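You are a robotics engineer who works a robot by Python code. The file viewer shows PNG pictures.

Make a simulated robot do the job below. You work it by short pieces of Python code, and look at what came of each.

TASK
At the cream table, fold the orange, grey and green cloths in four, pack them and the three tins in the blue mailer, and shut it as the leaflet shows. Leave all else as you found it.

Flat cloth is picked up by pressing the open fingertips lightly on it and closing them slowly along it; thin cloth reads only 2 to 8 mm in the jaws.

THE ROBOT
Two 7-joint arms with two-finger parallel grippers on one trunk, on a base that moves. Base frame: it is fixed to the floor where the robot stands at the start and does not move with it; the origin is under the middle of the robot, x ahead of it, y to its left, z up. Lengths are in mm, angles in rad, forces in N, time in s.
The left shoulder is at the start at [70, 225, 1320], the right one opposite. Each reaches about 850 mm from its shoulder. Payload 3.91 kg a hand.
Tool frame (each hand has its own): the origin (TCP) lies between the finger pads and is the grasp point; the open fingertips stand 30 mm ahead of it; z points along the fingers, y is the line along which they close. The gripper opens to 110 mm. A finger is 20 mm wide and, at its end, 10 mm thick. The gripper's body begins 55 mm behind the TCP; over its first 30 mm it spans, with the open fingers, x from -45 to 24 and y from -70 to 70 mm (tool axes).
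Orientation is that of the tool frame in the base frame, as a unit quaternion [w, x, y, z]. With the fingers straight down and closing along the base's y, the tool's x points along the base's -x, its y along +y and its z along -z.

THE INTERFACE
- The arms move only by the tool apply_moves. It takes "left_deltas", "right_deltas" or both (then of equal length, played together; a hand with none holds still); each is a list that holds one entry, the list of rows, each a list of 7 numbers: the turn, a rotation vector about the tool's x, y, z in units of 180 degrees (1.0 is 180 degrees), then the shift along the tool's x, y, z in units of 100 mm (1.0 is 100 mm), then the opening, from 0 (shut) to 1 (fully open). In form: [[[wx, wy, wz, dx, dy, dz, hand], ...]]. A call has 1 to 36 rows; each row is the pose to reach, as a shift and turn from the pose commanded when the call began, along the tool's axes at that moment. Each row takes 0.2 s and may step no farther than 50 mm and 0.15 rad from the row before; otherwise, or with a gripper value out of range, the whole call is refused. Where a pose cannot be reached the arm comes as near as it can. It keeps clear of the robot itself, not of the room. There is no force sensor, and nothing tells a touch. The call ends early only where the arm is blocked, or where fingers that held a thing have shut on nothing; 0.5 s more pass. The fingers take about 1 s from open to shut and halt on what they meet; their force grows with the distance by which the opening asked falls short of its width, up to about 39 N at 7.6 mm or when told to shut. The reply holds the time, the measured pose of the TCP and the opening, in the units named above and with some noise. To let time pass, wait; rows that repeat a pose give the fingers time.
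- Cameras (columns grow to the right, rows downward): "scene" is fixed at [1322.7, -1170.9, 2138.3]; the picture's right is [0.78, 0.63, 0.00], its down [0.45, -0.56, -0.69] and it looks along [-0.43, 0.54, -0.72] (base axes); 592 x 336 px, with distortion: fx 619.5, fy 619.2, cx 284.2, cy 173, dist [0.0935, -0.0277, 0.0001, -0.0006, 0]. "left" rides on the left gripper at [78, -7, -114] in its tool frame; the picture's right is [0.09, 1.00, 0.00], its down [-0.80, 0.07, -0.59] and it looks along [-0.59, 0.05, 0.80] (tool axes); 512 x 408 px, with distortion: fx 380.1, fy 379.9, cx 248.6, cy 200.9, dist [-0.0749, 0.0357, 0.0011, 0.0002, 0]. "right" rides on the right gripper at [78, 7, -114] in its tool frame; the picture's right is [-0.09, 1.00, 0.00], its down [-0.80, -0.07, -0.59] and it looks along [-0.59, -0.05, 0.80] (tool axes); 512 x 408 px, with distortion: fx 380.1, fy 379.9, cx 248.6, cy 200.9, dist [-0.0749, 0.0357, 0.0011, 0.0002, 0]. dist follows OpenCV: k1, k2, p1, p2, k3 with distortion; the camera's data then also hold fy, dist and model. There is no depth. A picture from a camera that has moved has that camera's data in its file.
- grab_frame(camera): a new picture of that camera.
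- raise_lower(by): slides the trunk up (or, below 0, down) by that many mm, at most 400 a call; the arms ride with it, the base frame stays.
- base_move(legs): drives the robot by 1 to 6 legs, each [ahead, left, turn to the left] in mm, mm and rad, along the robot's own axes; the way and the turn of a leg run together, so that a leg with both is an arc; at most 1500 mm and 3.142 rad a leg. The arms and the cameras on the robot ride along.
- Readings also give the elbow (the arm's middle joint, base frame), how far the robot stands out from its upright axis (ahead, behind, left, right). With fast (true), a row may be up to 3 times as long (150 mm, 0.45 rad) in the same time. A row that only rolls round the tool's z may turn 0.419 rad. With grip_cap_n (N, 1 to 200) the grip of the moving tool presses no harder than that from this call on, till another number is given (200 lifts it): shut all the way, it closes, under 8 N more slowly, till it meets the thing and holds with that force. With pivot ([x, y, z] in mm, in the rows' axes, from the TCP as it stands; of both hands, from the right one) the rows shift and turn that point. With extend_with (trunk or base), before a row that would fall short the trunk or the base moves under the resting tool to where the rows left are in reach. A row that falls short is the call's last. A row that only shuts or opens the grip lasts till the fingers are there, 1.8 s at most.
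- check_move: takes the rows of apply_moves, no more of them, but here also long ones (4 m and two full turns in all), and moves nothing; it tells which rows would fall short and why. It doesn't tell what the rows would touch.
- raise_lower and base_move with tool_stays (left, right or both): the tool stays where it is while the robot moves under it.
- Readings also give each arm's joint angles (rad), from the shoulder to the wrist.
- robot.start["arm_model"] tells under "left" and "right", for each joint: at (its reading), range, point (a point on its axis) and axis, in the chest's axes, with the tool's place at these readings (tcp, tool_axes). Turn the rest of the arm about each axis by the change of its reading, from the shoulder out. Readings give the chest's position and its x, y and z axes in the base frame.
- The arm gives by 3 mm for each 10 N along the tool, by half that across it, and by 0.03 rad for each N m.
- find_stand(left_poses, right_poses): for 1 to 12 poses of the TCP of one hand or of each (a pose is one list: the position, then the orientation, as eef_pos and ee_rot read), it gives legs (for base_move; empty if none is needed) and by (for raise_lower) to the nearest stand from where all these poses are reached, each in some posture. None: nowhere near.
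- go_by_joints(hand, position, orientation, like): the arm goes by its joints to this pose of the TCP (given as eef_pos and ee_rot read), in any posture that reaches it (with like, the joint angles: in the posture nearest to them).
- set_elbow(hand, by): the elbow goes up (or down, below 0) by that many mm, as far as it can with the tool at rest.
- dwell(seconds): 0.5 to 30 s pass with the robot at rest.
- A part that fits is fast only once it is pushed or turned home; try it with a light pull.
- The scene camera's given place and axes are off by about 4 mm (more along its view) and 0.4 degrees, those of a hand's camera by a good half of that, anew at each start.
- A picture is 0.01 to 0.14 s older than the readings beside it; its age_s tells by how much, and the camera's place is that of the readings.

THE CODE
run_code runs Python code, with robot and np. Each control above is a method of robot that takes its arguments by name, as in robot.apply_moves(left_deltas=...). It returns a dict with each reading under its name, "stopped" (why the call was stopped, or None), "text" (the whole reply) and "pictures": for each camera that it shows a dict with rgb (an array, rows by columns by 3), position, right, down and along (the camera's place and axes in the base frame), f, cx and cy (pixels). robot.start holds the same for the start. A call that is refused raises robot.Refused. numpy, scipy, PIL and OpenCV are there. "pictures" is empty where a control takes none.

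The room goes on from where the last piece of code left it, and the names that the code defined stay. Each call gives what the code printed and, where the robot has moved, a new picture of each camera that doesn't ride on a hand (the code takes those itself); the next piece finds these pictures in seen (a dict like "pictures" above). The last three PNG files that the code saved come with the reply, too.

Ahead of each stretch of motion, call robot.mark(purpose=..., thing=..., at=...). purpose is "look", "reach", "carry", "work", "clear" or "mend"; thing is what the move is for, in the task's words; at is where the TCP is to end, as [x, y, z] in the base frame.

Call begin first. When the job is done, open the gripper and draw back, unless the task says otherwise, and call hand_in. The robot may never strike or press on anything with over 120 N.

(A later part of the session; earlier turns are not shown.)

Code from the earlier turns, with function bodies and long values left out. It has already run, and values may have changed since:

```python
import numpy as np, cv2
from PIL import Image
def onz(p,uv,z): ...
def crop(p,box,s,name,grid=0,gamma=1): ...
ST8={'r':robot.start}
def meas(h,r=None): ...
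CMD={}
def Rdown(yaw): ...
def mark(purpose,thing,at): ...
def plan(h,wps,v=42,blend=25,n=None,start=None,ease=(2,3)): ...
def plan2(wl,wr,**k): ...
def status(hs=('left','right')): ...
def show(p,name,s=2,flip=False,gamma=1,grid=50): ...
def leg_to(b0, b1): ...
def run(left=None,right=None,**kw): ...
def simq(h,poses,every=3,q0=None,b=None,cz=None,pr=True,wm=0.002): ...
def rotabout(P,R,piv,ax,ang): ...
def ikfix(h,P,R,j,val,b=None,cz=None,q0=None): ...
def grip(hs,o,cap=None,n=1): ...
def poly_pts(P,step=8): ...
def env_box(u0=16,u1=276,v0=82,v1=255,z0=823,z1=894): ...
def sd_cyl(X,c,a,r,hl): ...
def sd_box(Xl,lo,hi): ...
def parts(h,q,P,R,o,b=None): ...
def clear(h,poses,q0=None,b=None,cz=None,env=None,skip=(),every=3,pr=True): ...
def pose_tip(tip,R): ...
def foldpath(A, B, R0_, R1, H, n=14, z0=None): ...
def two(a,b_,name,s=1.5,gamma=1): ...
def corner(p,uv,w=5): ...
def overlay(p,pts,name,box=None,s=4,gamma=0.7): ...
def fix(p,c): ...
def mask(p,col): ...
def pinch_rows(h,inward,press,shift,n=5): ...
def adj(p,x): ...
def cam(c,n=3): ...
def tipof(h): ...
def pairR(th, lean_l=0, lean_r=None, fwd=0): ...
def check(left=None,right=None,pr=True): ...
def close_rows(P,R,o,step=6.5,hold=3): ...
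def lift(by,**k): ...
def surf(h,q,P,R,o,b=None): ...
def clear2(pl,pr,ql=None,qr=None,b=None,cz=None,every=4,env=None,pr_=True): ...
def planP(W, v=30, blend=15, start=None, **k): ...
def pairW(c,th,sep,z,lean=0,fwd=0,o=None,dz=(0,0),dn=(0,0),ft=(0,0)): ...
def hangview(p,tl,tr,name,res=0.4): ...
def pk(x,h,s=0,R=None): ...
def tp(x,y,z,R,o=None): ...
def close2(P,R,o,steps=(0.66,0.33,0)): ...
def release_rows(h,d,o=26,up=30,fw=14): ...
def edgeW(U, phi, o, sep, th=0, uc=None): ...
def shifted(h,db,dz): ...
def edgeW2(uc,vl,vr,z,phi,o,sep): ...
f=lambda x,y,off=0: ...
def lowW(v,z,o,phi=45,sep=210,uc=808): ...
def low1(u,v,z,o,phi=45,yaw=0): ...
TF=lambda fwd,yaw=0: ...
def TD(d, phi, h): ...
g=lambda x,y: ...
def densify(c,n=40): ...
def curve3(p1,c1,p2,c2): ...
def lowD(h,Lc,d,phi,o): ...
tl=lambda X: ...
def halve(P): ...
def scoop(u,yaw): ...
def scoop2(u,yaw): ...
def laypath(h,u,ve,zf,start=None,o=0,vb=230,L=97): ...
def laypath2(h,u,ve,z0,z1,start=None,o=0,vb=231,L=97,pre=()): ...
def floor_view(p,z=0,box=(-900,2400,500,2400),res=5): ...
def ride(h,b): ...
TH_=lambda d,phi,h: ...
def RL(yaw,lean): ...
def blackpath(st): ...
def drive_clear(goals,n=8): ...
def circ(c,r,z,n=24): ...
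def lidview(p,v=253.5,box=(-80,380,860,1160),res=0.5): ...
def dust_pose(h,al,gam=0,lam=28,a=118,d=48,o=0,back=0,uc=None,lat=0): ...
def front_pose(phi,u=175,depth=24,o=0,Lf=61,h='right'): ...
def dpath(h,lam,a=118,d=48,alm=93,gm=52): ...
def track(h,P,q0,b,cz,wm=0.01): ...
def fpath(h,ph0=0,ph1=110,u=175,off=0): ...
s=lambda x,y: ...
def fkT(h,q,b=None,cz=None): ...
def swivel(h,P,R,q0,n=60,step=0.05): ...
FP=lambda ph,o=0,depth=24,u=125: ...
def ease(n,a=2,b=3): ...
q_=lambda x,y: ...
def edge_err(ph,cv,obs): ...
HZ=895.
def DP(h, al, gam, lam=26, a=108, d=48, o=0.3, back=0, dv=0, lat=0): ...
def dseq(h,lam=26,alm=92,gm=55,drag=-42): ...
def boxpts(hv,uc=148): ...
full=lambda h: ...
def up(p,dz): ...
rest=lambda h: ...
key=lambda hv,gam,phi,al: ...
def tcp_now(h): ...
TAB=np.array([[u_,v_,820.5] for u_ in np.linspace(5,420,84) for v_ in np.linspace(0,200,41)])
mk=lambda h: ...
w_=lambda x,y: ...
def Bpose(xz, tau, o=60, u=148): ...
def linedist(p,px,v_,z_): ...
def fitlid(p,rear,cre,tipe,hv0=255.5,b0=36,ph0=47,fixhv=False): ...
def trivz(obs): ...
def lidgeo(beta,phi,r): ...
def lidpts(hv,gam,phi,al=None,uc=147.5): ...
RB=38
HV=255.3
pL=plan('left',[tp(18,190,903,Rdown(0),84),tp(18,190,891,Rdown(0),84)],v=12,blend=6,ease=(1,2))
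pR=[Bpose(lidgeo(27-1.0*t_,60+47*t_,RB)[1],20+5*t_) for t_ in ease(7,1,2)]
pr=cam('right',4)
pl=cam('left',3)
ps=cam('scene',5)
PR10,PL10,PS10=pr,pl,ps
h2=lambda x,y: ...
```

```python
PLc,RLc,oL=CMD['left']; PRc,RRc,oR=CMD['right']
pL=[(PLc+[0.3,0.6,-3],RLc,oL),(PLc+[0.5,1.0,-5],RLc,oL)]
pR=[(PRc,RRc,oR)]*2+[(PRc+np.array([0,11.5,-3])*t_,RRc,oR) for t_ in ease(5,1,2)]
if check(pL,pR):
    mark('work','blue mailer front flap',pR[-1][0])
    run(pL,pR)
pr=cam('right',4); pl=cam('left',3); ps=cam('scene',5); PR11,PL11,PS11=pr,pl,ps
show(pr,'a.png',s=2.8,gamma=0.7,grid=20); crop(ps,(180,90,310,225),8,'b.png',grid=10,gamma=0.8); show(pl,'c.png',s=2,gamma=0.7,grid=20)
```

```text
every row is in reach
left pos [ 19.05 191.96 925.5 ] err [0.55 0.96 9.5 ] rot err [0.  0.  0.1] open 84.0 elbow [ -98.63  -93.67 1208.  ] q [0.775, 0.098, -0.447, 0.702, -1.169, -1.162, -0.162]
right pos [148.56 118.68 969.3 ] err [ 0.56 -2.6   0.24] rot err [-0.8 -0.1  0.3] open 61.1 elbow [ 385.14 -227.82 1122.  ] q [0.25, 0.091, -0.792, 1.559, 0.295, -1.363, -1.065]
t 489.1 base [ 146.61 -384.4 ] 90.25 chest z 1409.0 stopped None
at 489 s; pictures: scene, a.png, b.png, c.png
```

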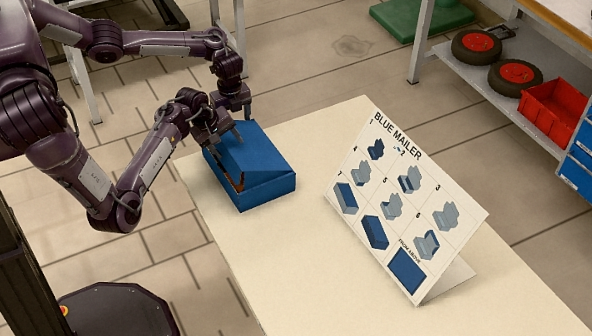

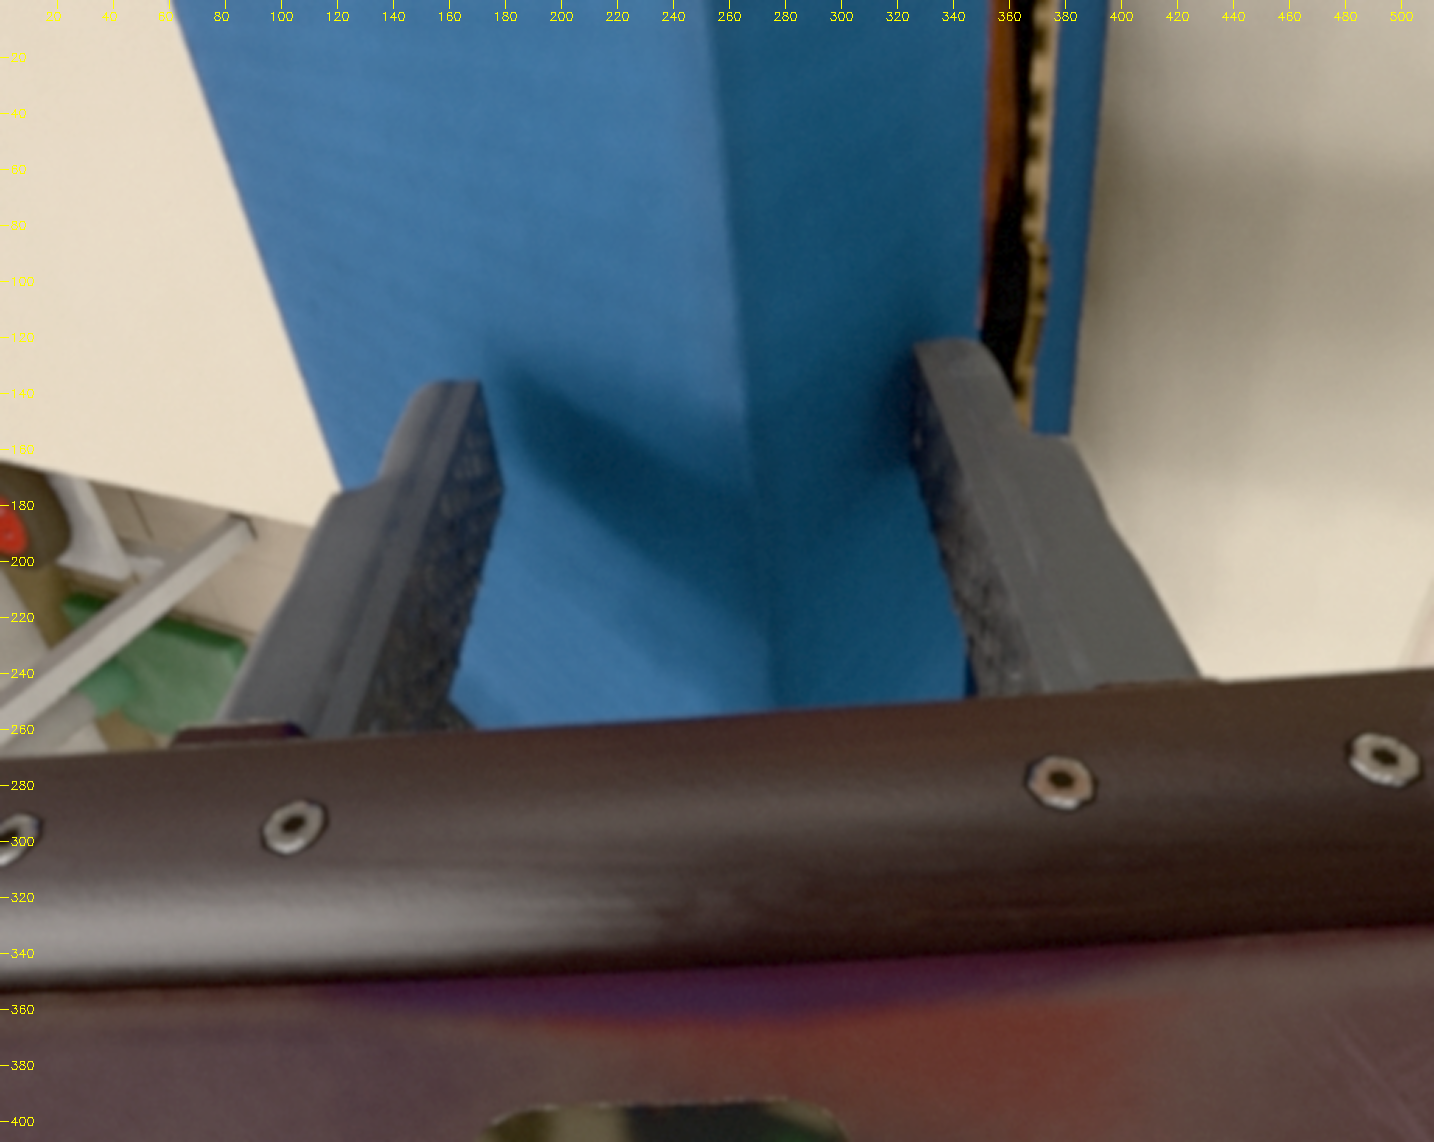

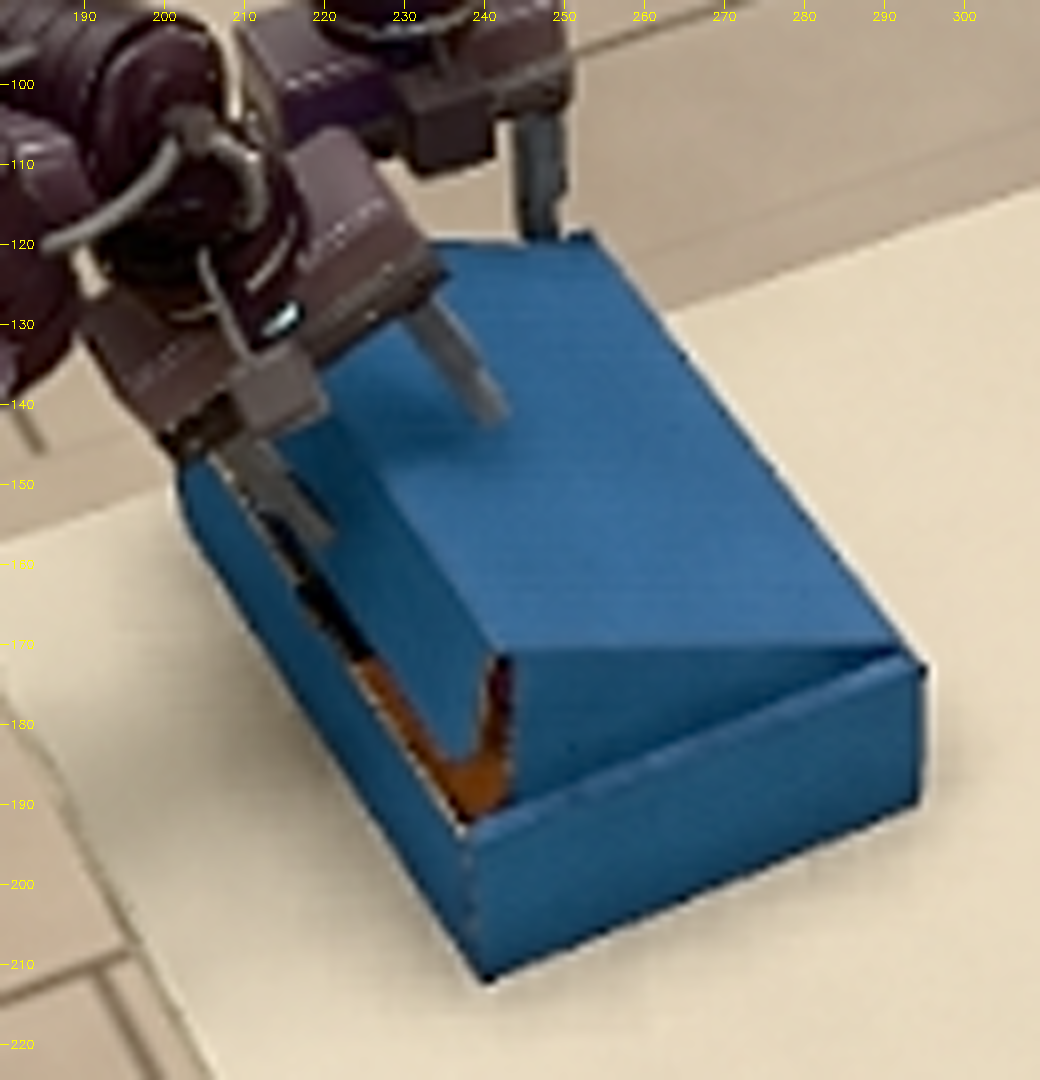

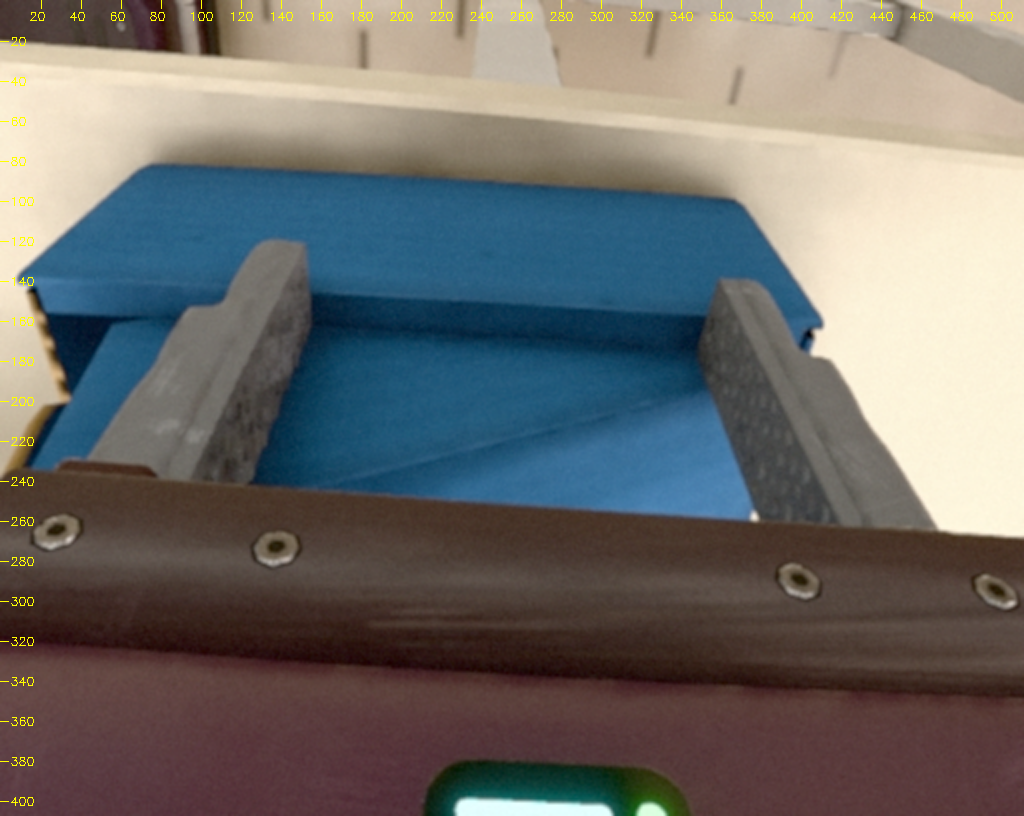

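```python
print(fitlid(PR11,[s(172,0),s(343,490)],[s(708,2),s(748,400),s(778,708)],[s(992,2),s(980,325)],hv0=262.5,b0=25,ph0=105))
print('wall',[np.round(onz(PR11,s(*p_),896),1) for p_ in [(1030,2),(1056,2),(1024,230),(1048,230)]])
HV=262.7
PRc,RRc,oR=CMD['right']
t_=np.radians(25); tipc=tipof('right'); Bc=np.array([HV-tipc[1]+30*np.cos(t_),tipc[2]-HZ-30*np.sin(t_)]); print('B cmd',Bc)
Bs=[Bc+[1.8,-5],Bc+[4.9,-13.5],Bc+[7.6,-22.5],(170,9.5),(176.5,7),(179,1),(180,-8),(180.5,-17),(180.5,-22.5),(180.5,-24.6)]
pR=[Bpose(b_,25) for b_ in Bs]
print('A end',np.array(Bs[-1])+60*np.array([-np.cos(t_),np.sin(t_)]))
clear2([tuple(CMD['left'])],pR,env={'table':TAB},pr_=False)
if check(right=pR):
    mark('work','blue mailer lid',pR[-1][0])
    run(right=pR)
status(('left',))
pr=cam('right',4); pl=cam('left',3); ps=cam('scene',5); PR12,PL12,PS12=pr,pl,ps
show(pr,'a.png',s=2.8,gamma=0.7,grid=20); crop(ps,(180,90,310,225),8,'b.png',grid=10,gamma=0.8); show(pl,'c.png',s=2.8,gamma=0.7,grid=20)
```

```text
(array([263.2,  25.9, 105.3]), array([ 1.4, -1.3,  1.4,  0.1, -1.5,  0.7, -0.7,  0. ]))
wall [array([198.8,  93.7, 896. ]), array([198.8,  90. , 896. ]), array([164.8,  91.7, 896. ]), array([165.1,  87.9, 896. ])]
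B cmd [155.92  34.19]
A end [126.12   0.76]
left rows 10 clear {'table': (65.5, 'f-', 0)} min margin 0.34 max err 0.0 j6min -1.2
right rows 10 clear {'table': (44.4, 'f+', 9)} min margin 0.5 max err 0.0 j6min -1.34
arm-arm (39.5, 'body', 0) camera index -1.17 -1.02
every row is in reach
right pos [148.55  95.1  911.7 ] err [ 0.55 -1.61  1.43] rot err [0.5 0.2 0. ] open 60.6 elbow [ 391.03 -248.2  1117.  ] q [0.183, 0.112, -0.855, 1.478, 0.351, -1.201, -1.045]
t 491.4 base [ 146.7  -384.36] 90.25 chest z 1409.2 stopped None
left pos [ 19.41 192.12 925.4 ] err [0.91 1.12 9.4 ] rot err [0.  0.  0.1] open 84.2 elbow [ -98.22  -94.58 1208.  ] q [0.773, 0.098, -0.447, 0.705, -1.171, -1.164, -0.162]
t 491.4 base [ 146.7  -384.36] 90.25 chest z 1409.2 stopped None
at 491 s; pictures: scene, a.png, b.png, c.png
```

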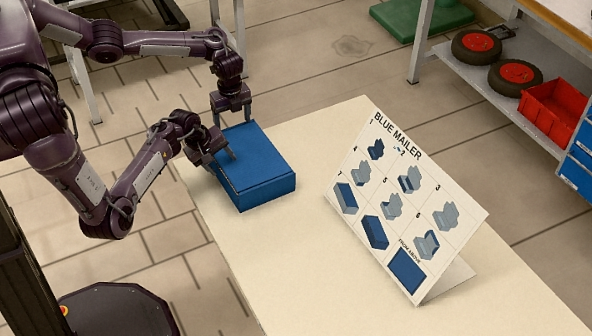

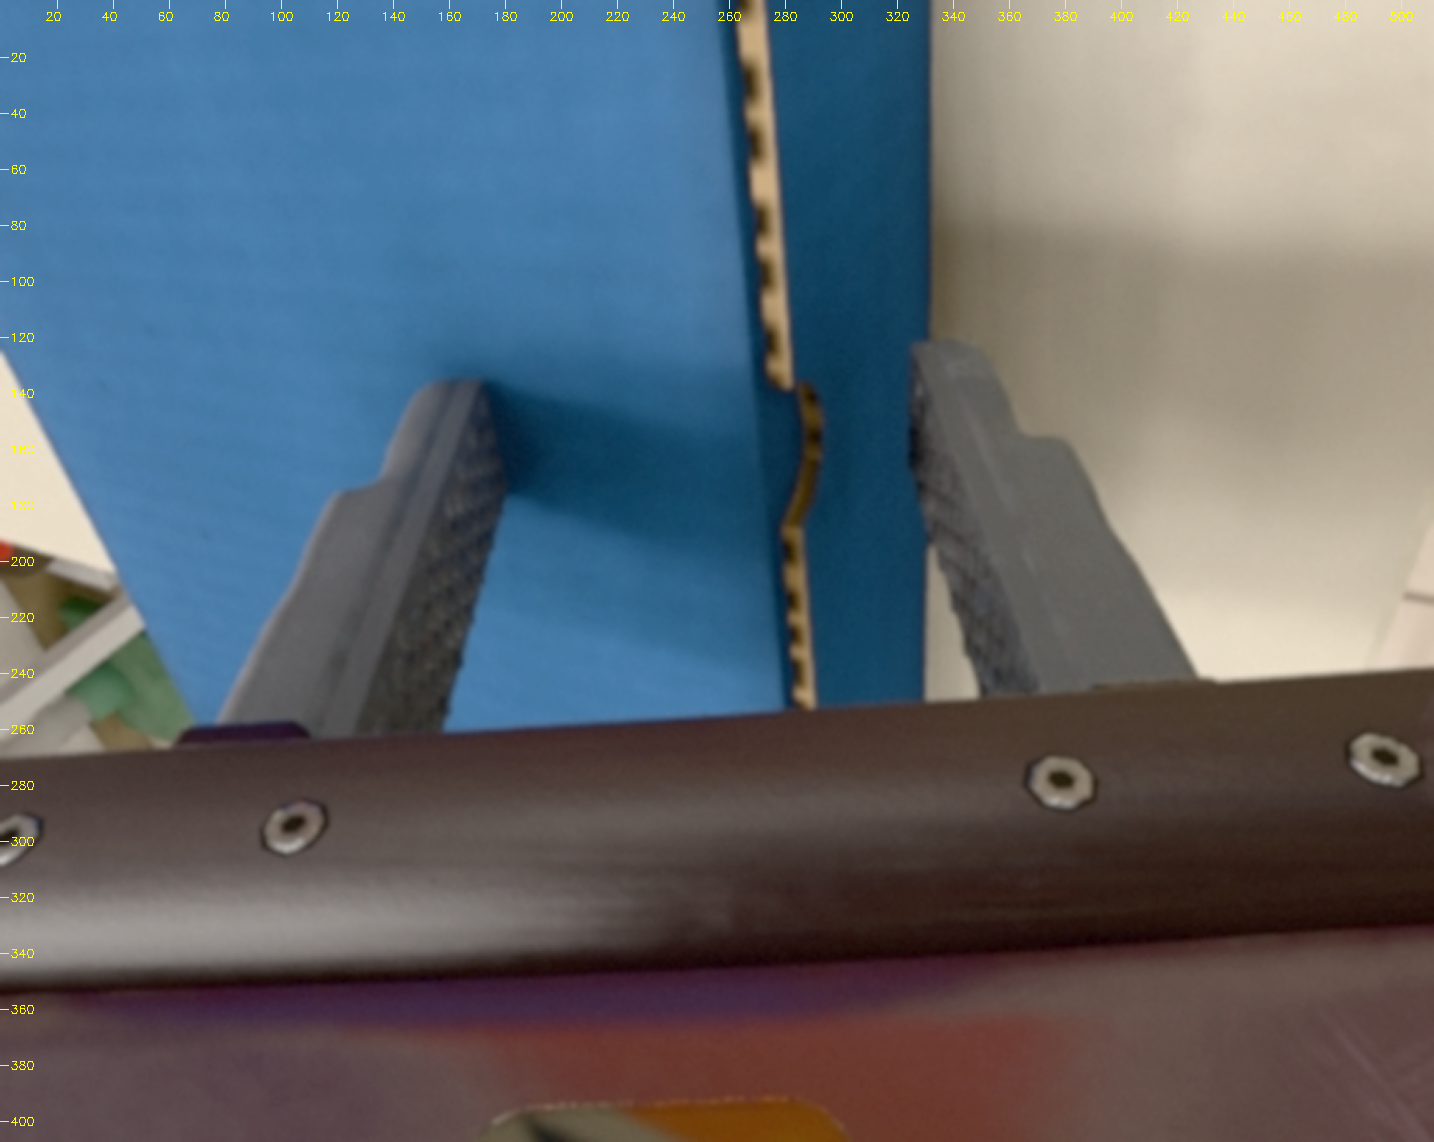

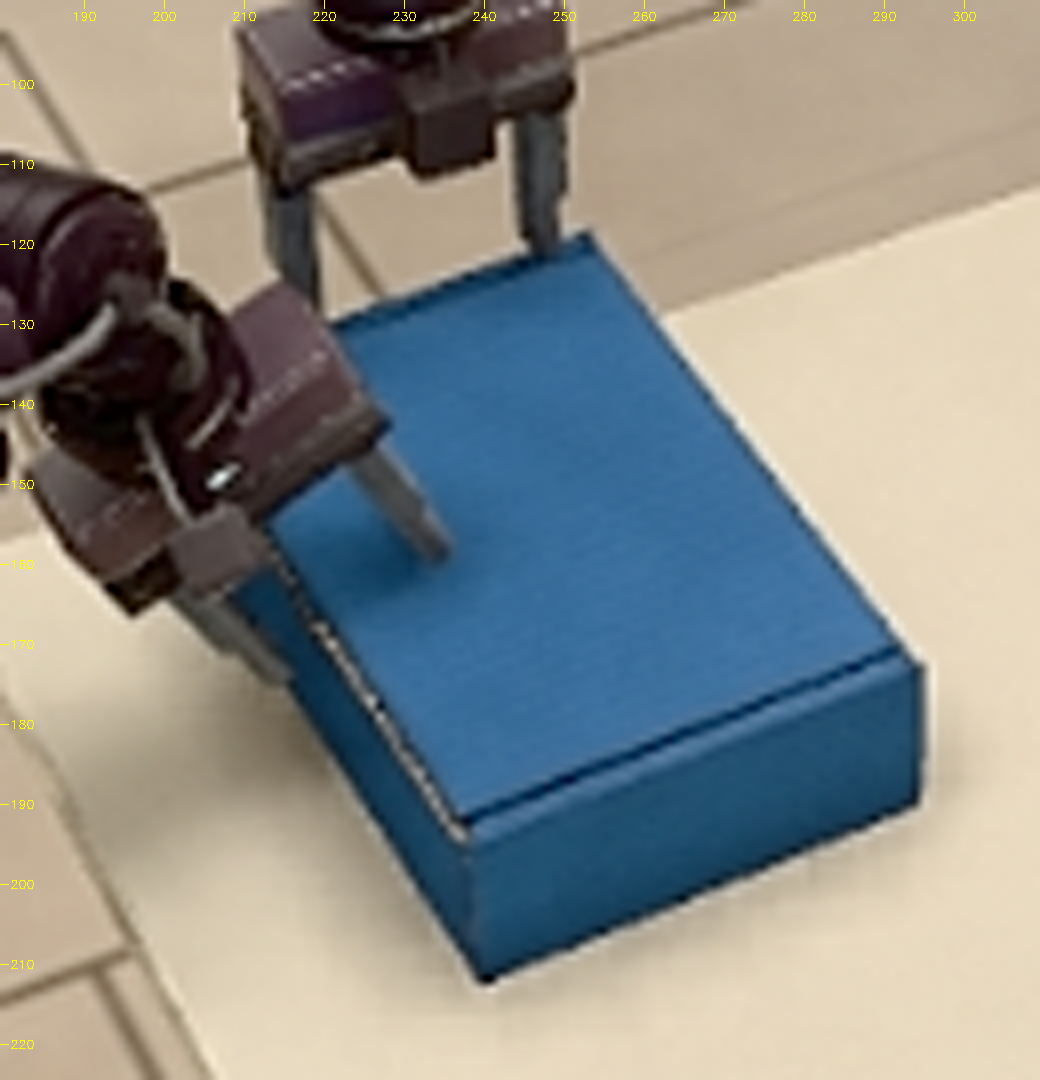

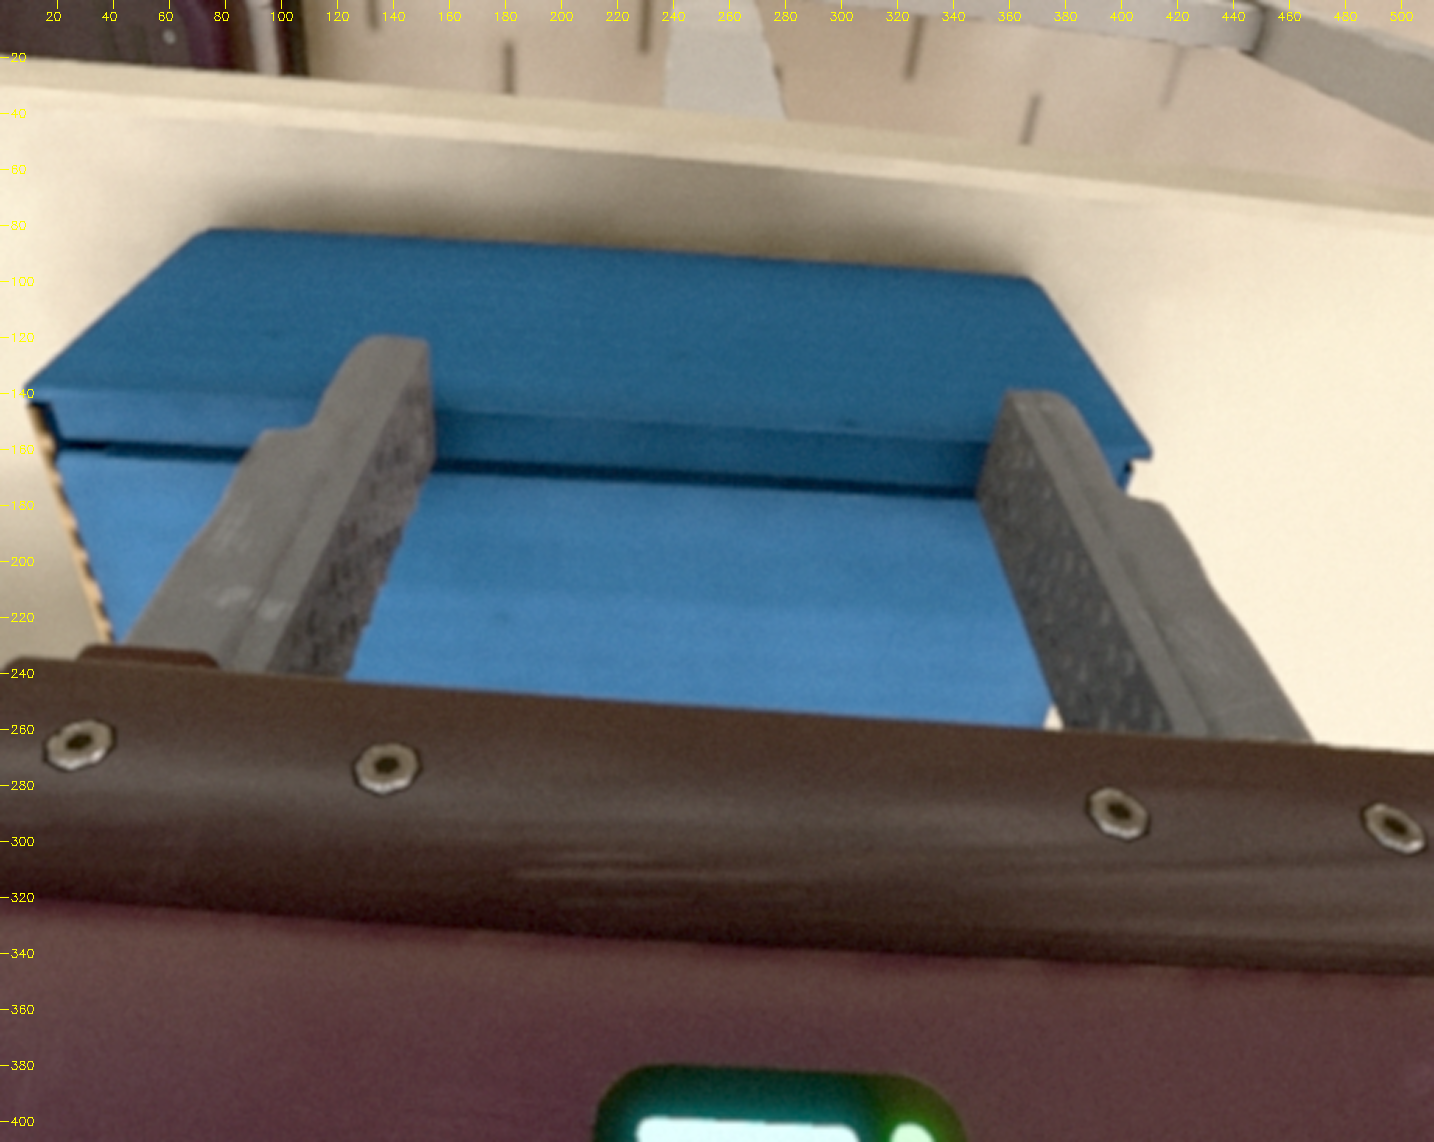

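```python
PRc,RRc,oR=CMD['right']; PLc,RLc,oL=CMD['left']
pr1=[(PRc+[0,0,-1.5],RRc,60)]
if check(right=pr1):
    mark('work','blue mailer lid',pr1[0][0]); run(right=pr1)
PRc=pr1[0][0]
wr=[(PRc-RRc[:,2]*14,RRc,60),(PRc-RRc[:,2]*60,RRc,80),tp(250,20,1010,TF(25,180),110)]
wl=[(PLc+[0,0,22],RLc,84),(PLc+[-6,-4,62],RLc,90),tp(-40,110,1000,TF(18,0),110)]
pL,pR=plan2(wl,wr,blend=18,v=36,ease=(3,3))
envs={'box':boxpts(262.7),'lid':lidpts(262.7,90,90)}
clear2(pL[2:],pR[2:],env=envs,pr_=False)
if check(pL,pR):
    mark('clear','blue mailer',pR[-1][0]); run(pL,pR)
pr=cam('right',4); pl=cam('left',4); ps=cam('scene',7); PR13,PL13,PS13=pr,pl,ps
show(pr,'a.png',s=2.8,gamma=0.7,grid=20); crop(ps,(180,90,310,225),8,'b.png',grid=10,gamma=0.8); show(pl,'c.png',s=2.8,gamma=0.7,grid=20)
```

```text
every row is in reach
right pos [148.64  95.14 909.6 ] err [ 0.64 -1.57  0.83] rot err [0.4 0.1 0.1] open 60.3 elbow [ 390.12 -248.61 1117.  ] q [0.182, 0.11, -0.852, 1.471, 0.347, -1.196, -1.045]
t 492.0 base [ 146.61 -384.4 ] 90.25 chest z 1409.2 stopped None
left rows 7 clear {'box': (35.8, 'f-', 0), 'lid': (37.2, 'f+', 0)} min margin 0.0 max err 4.6 j6min -1.75
right rows 7 clear {'box': (40.4, 'f+', 0), 'lid': (44.9, 'f+', 0)} min margin 0.31 max err 0.0 j6min -1.51
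arm-arm (52.2, 'body', 0) camera index -1.71 -1.19
every row is in reach
left pos [ -39.06   99.87 1029.6 ] err [ 0.94 -0.86  1.07] rot err [-0.   0.1  0.1] open 108.7 elbow [ -58.48 -285.07 1111.  ] q [0.037, -0.07, 0.093, 1.894, -0.857, -1.627, -0.826]
right pos [ 249.85    6.81 1036.8 ] err [-0.15 -0.51 -0.39] rot err [-0.  -0.2 -0. ] open 108.4 elbow [ 505.27 -311.91 1140.  ] q [-0.04, 0.506, -0.78, 2.208, 0.44, -1.524, -1.11]
t 495.9 base [ 146.7  -384.36] 90.25 chest z 1409.1 stopped None
at 496 s; pictures: scene, a.png, b.png, c.png
```

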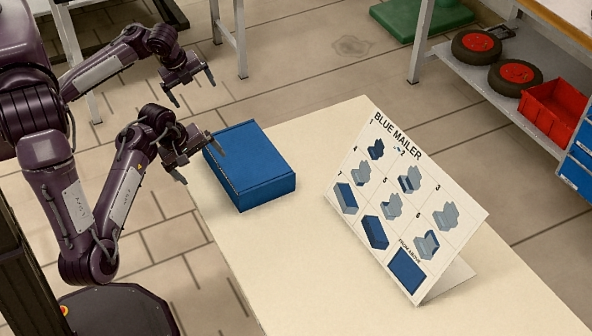

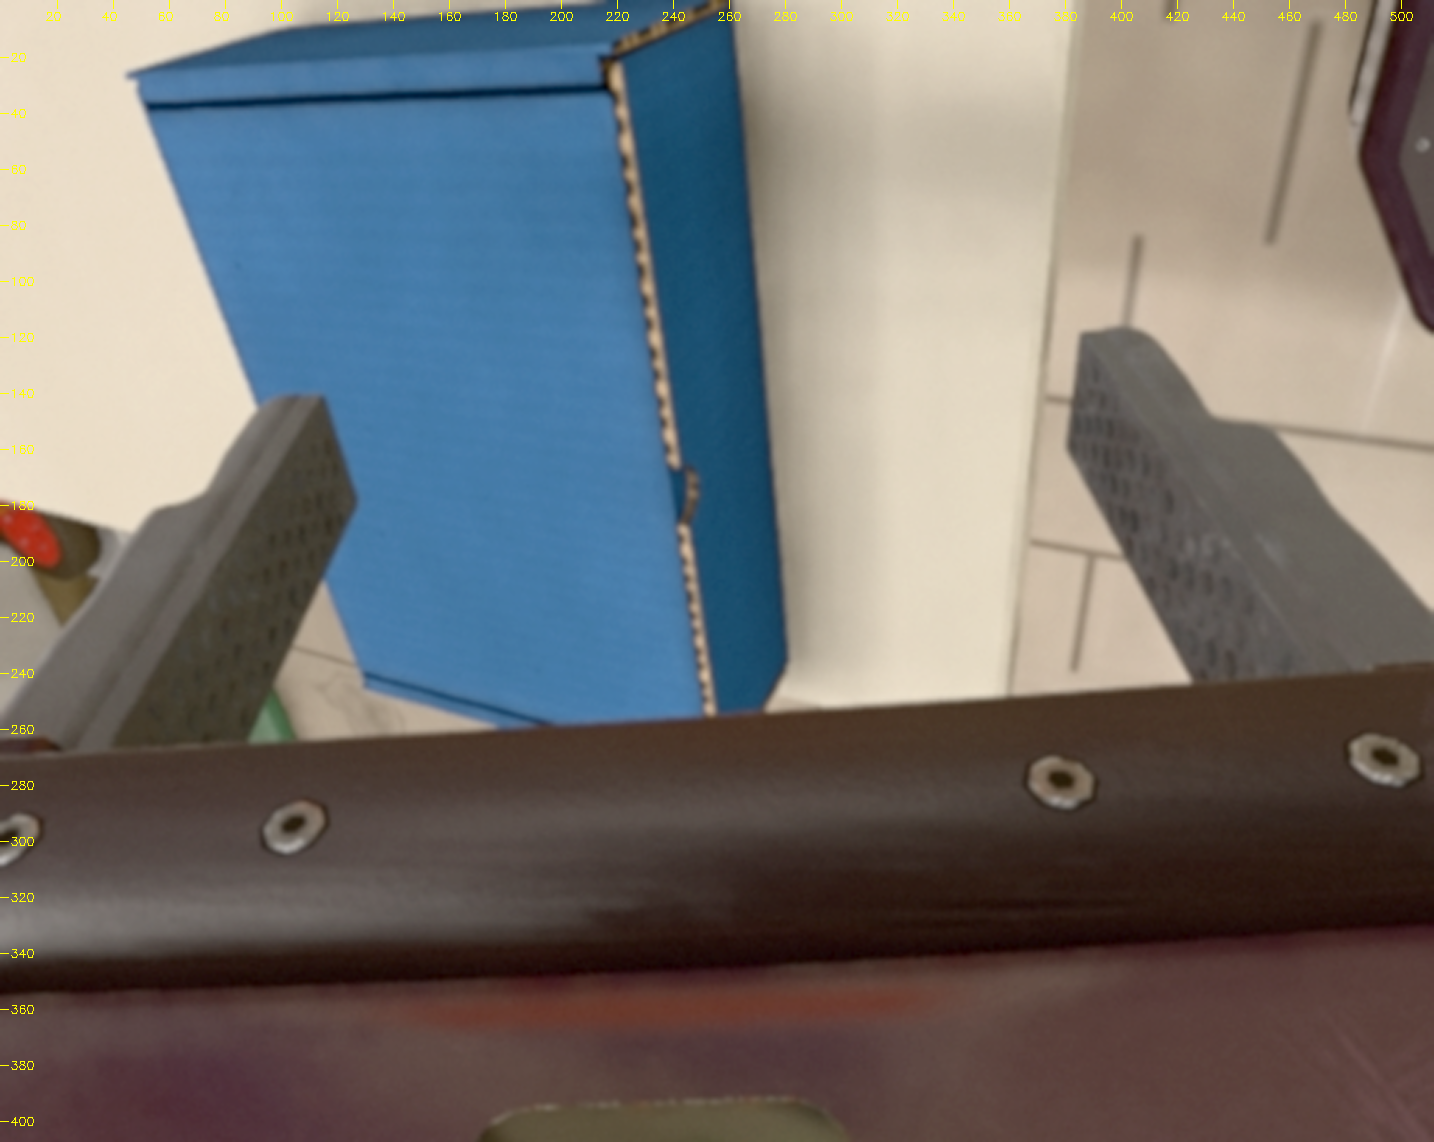

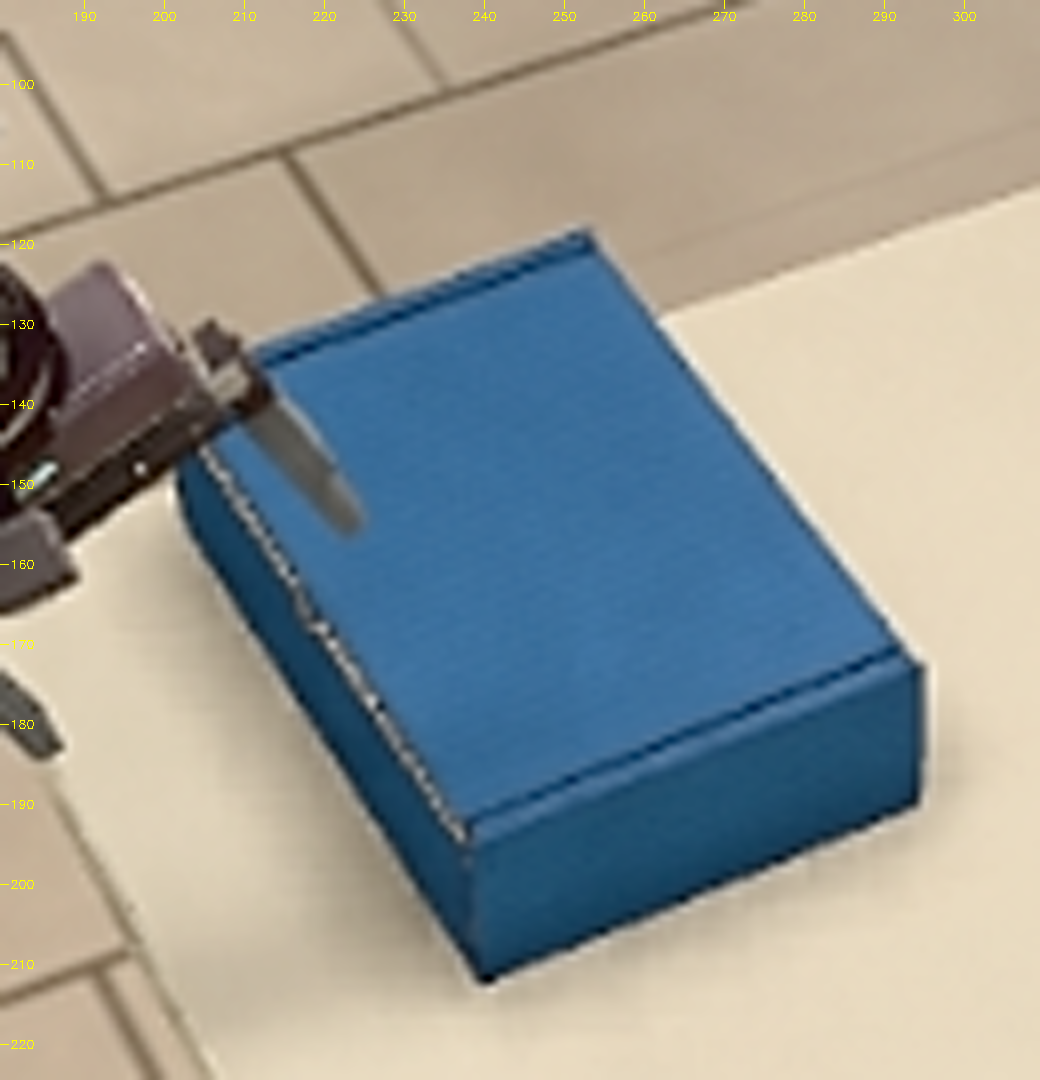

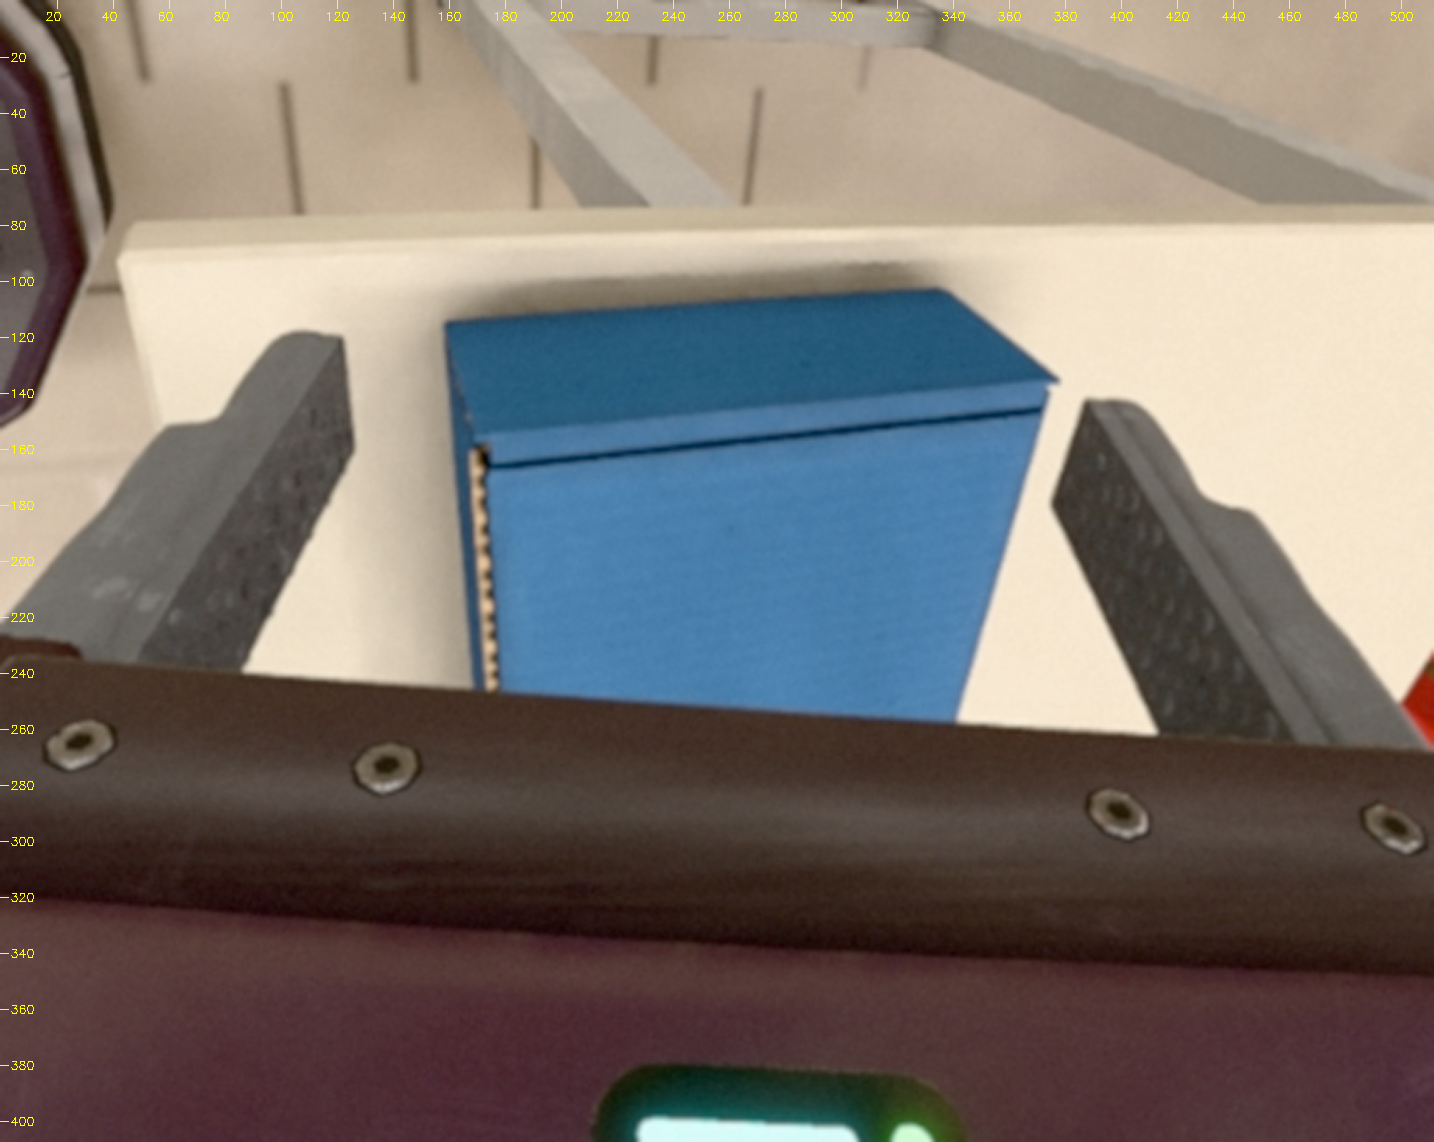

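```python
r=robot.dwell(seconds=6); ST8['r']=r
pr=cam('right',4); pl=cam('left',4); ps=cam('scene',7)
two(dict(rgb=PR13['rgb']),pr,'a.png',gamma=0.7)
print('mean abs change',[float(np.abs(cv2.GaussianBlur(a_['rgb'],(5,5),0).astype(float)-cv2.GaussianBlur(b_['rgb'],(5,5),0)).mean()) for a_,b_ in((pr,PR13),(pl,PL13))])
s0=robot.start['pictures']['scene']['rgb']
Image.fromarray(cv2.resize(np.vstack([s0,ps['rgb']]),None,fx=2,fy=2,interpolation=cv2.INTER_CUBIC)).save('b.png')
```

```text
mean abs change [0.7802048228145425, 3.5606697431576797]
at 502 s; pictures: scene, a.png, b.png
```

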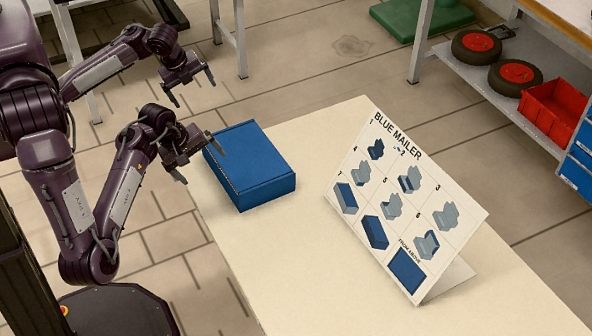

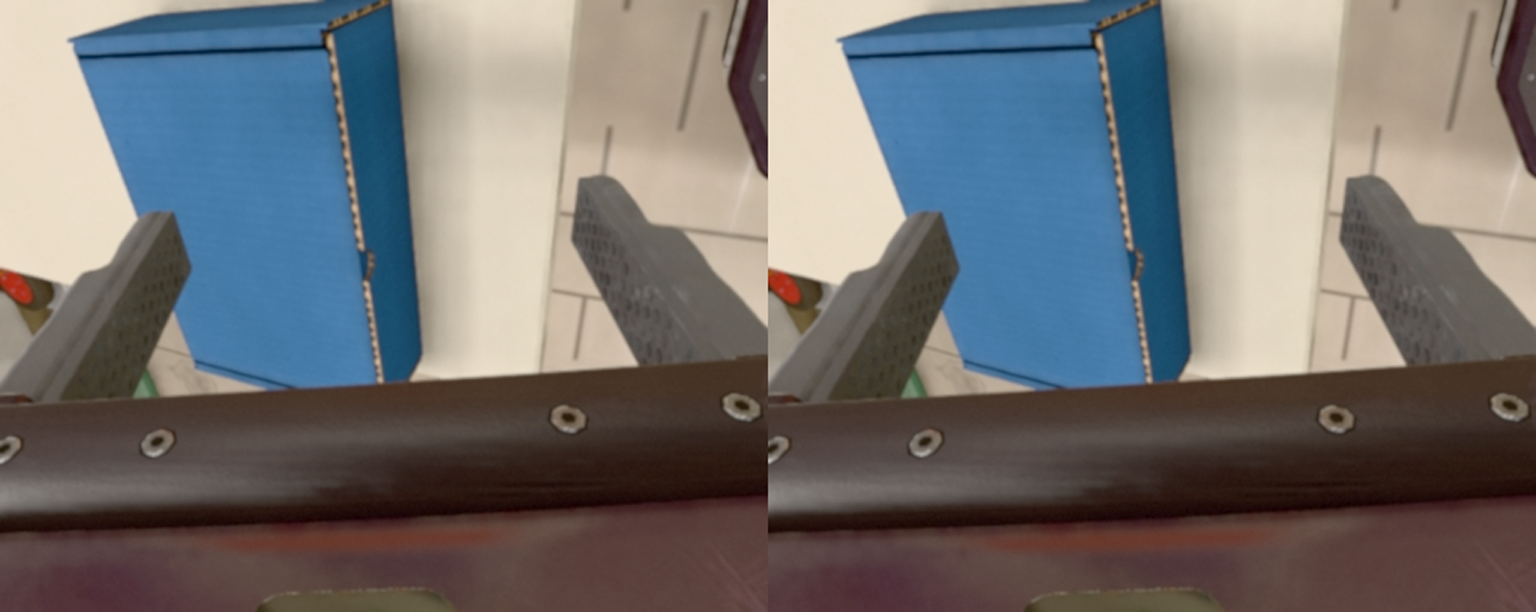

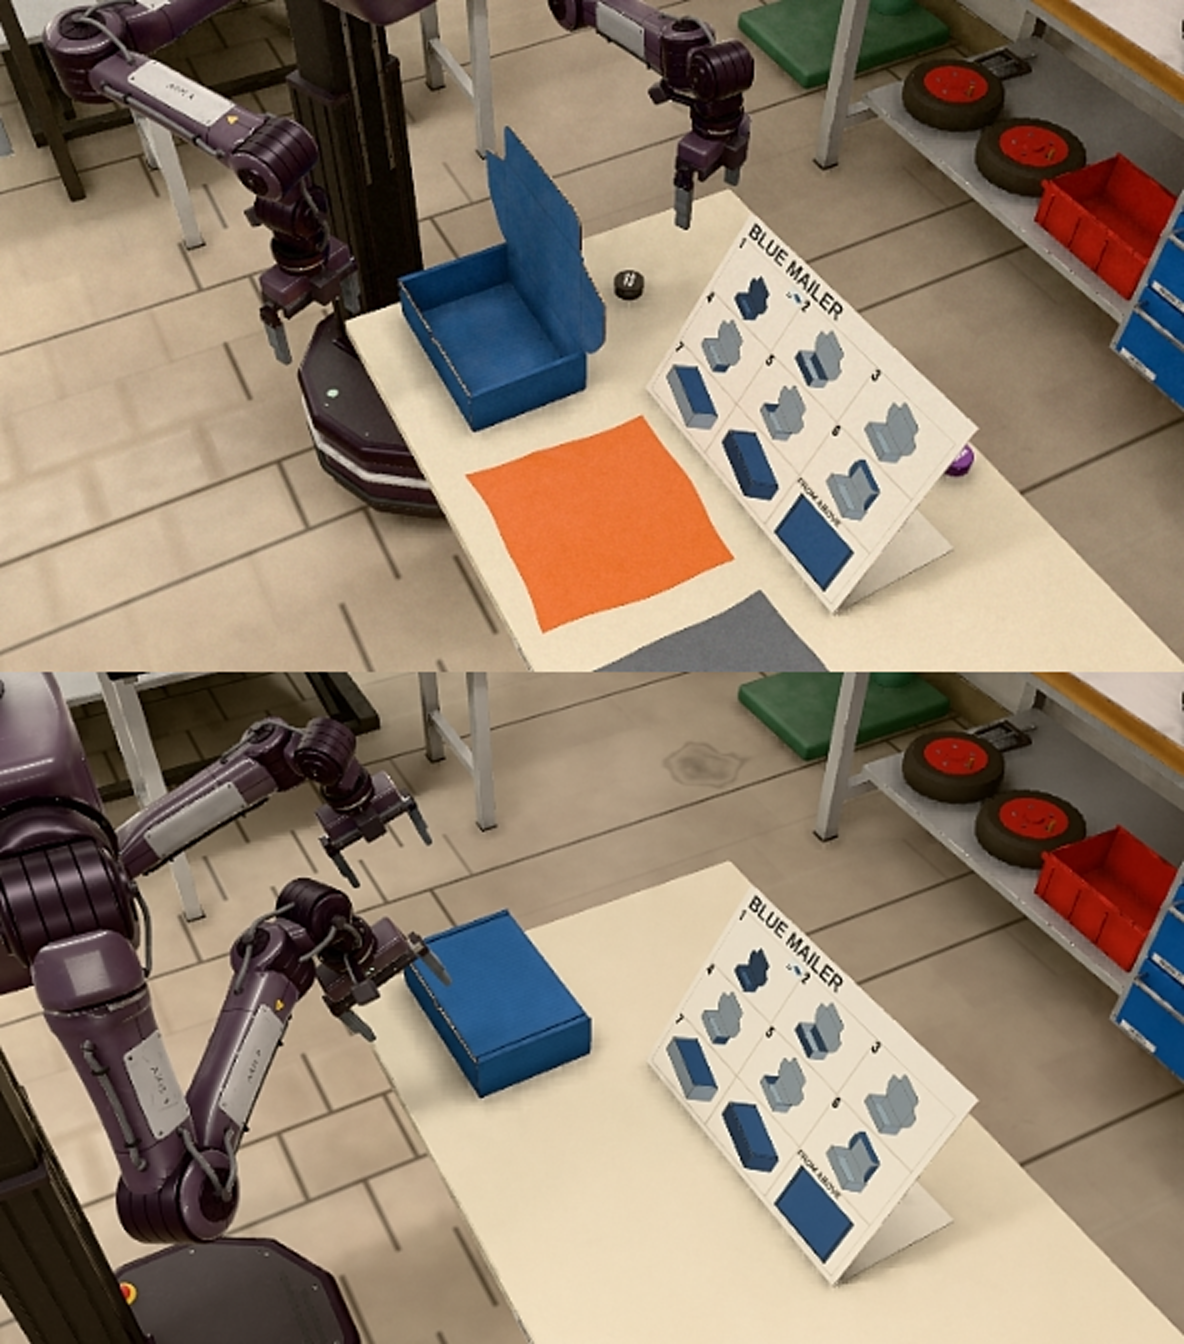

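```python
two(PL13,pl,'a.png',gamma=0.7); print(PL13['rgb'].mean(),pl['rgb'].mean(),pl['position']-PL13['position']); status()
```

```text
91.23104000714869 94.75752048866421 [-0.04  0.09 -0.  ]
left pos [ -39.01  100.   1029.5 ] err [ 0.99 -0.73  0.97] rot err [-0.   0.1  0.1] open 108.7 elbow [ -58.48 -285.07 1111.  ] q [0.037, -0.07, 0.093, 1.894, -0.857, -1.627, -0.824]
right pos [ 249.77    7.22 1037.1 ] err [-0.23 -0.11 -0.09] rot err [-0.  -0.1 -0. ] open 108.4 elbow [ 505.27 -311.91 1140.  ] q [-0.038, 0.504, -0.778, 2.206, 0.44, -1.525, -1.11]
t 501.9 base [ 146.7  -384.36] 90.25 chest z 1409.1 stopped None
at 502 s; pictures: a.png
```

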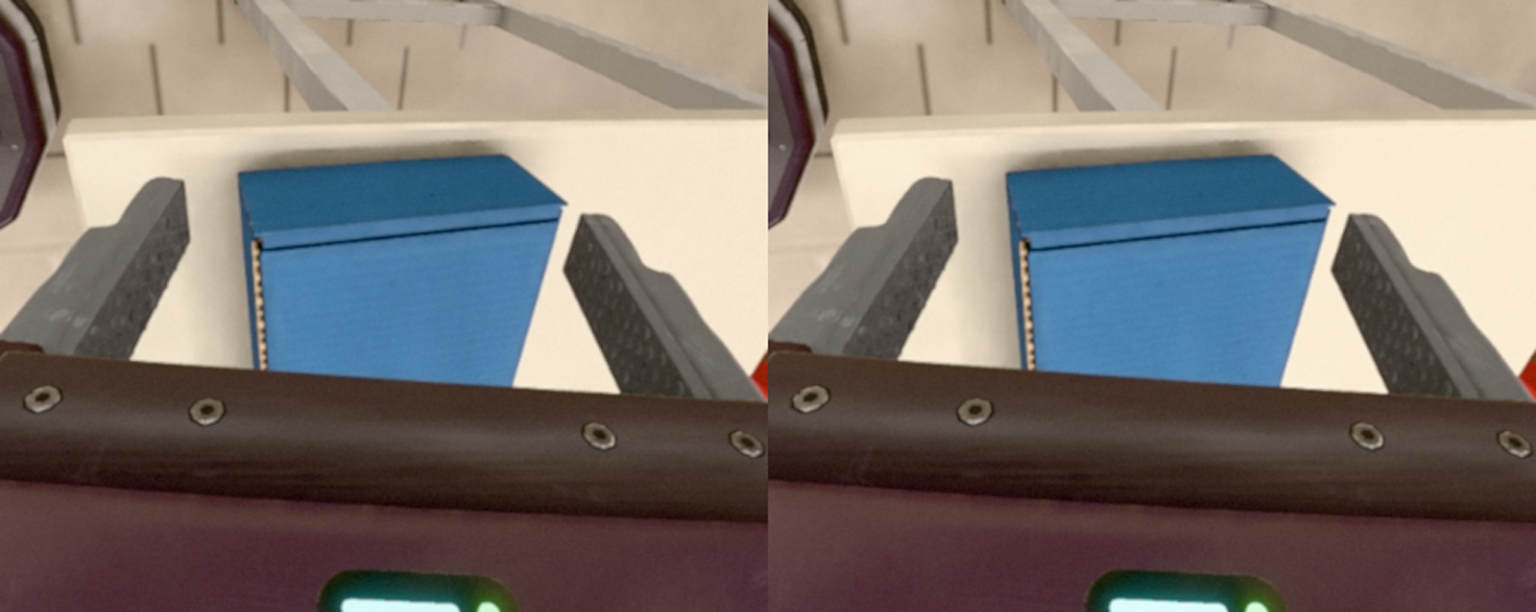

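Request:
hand_in()

```text
Handed in.
```

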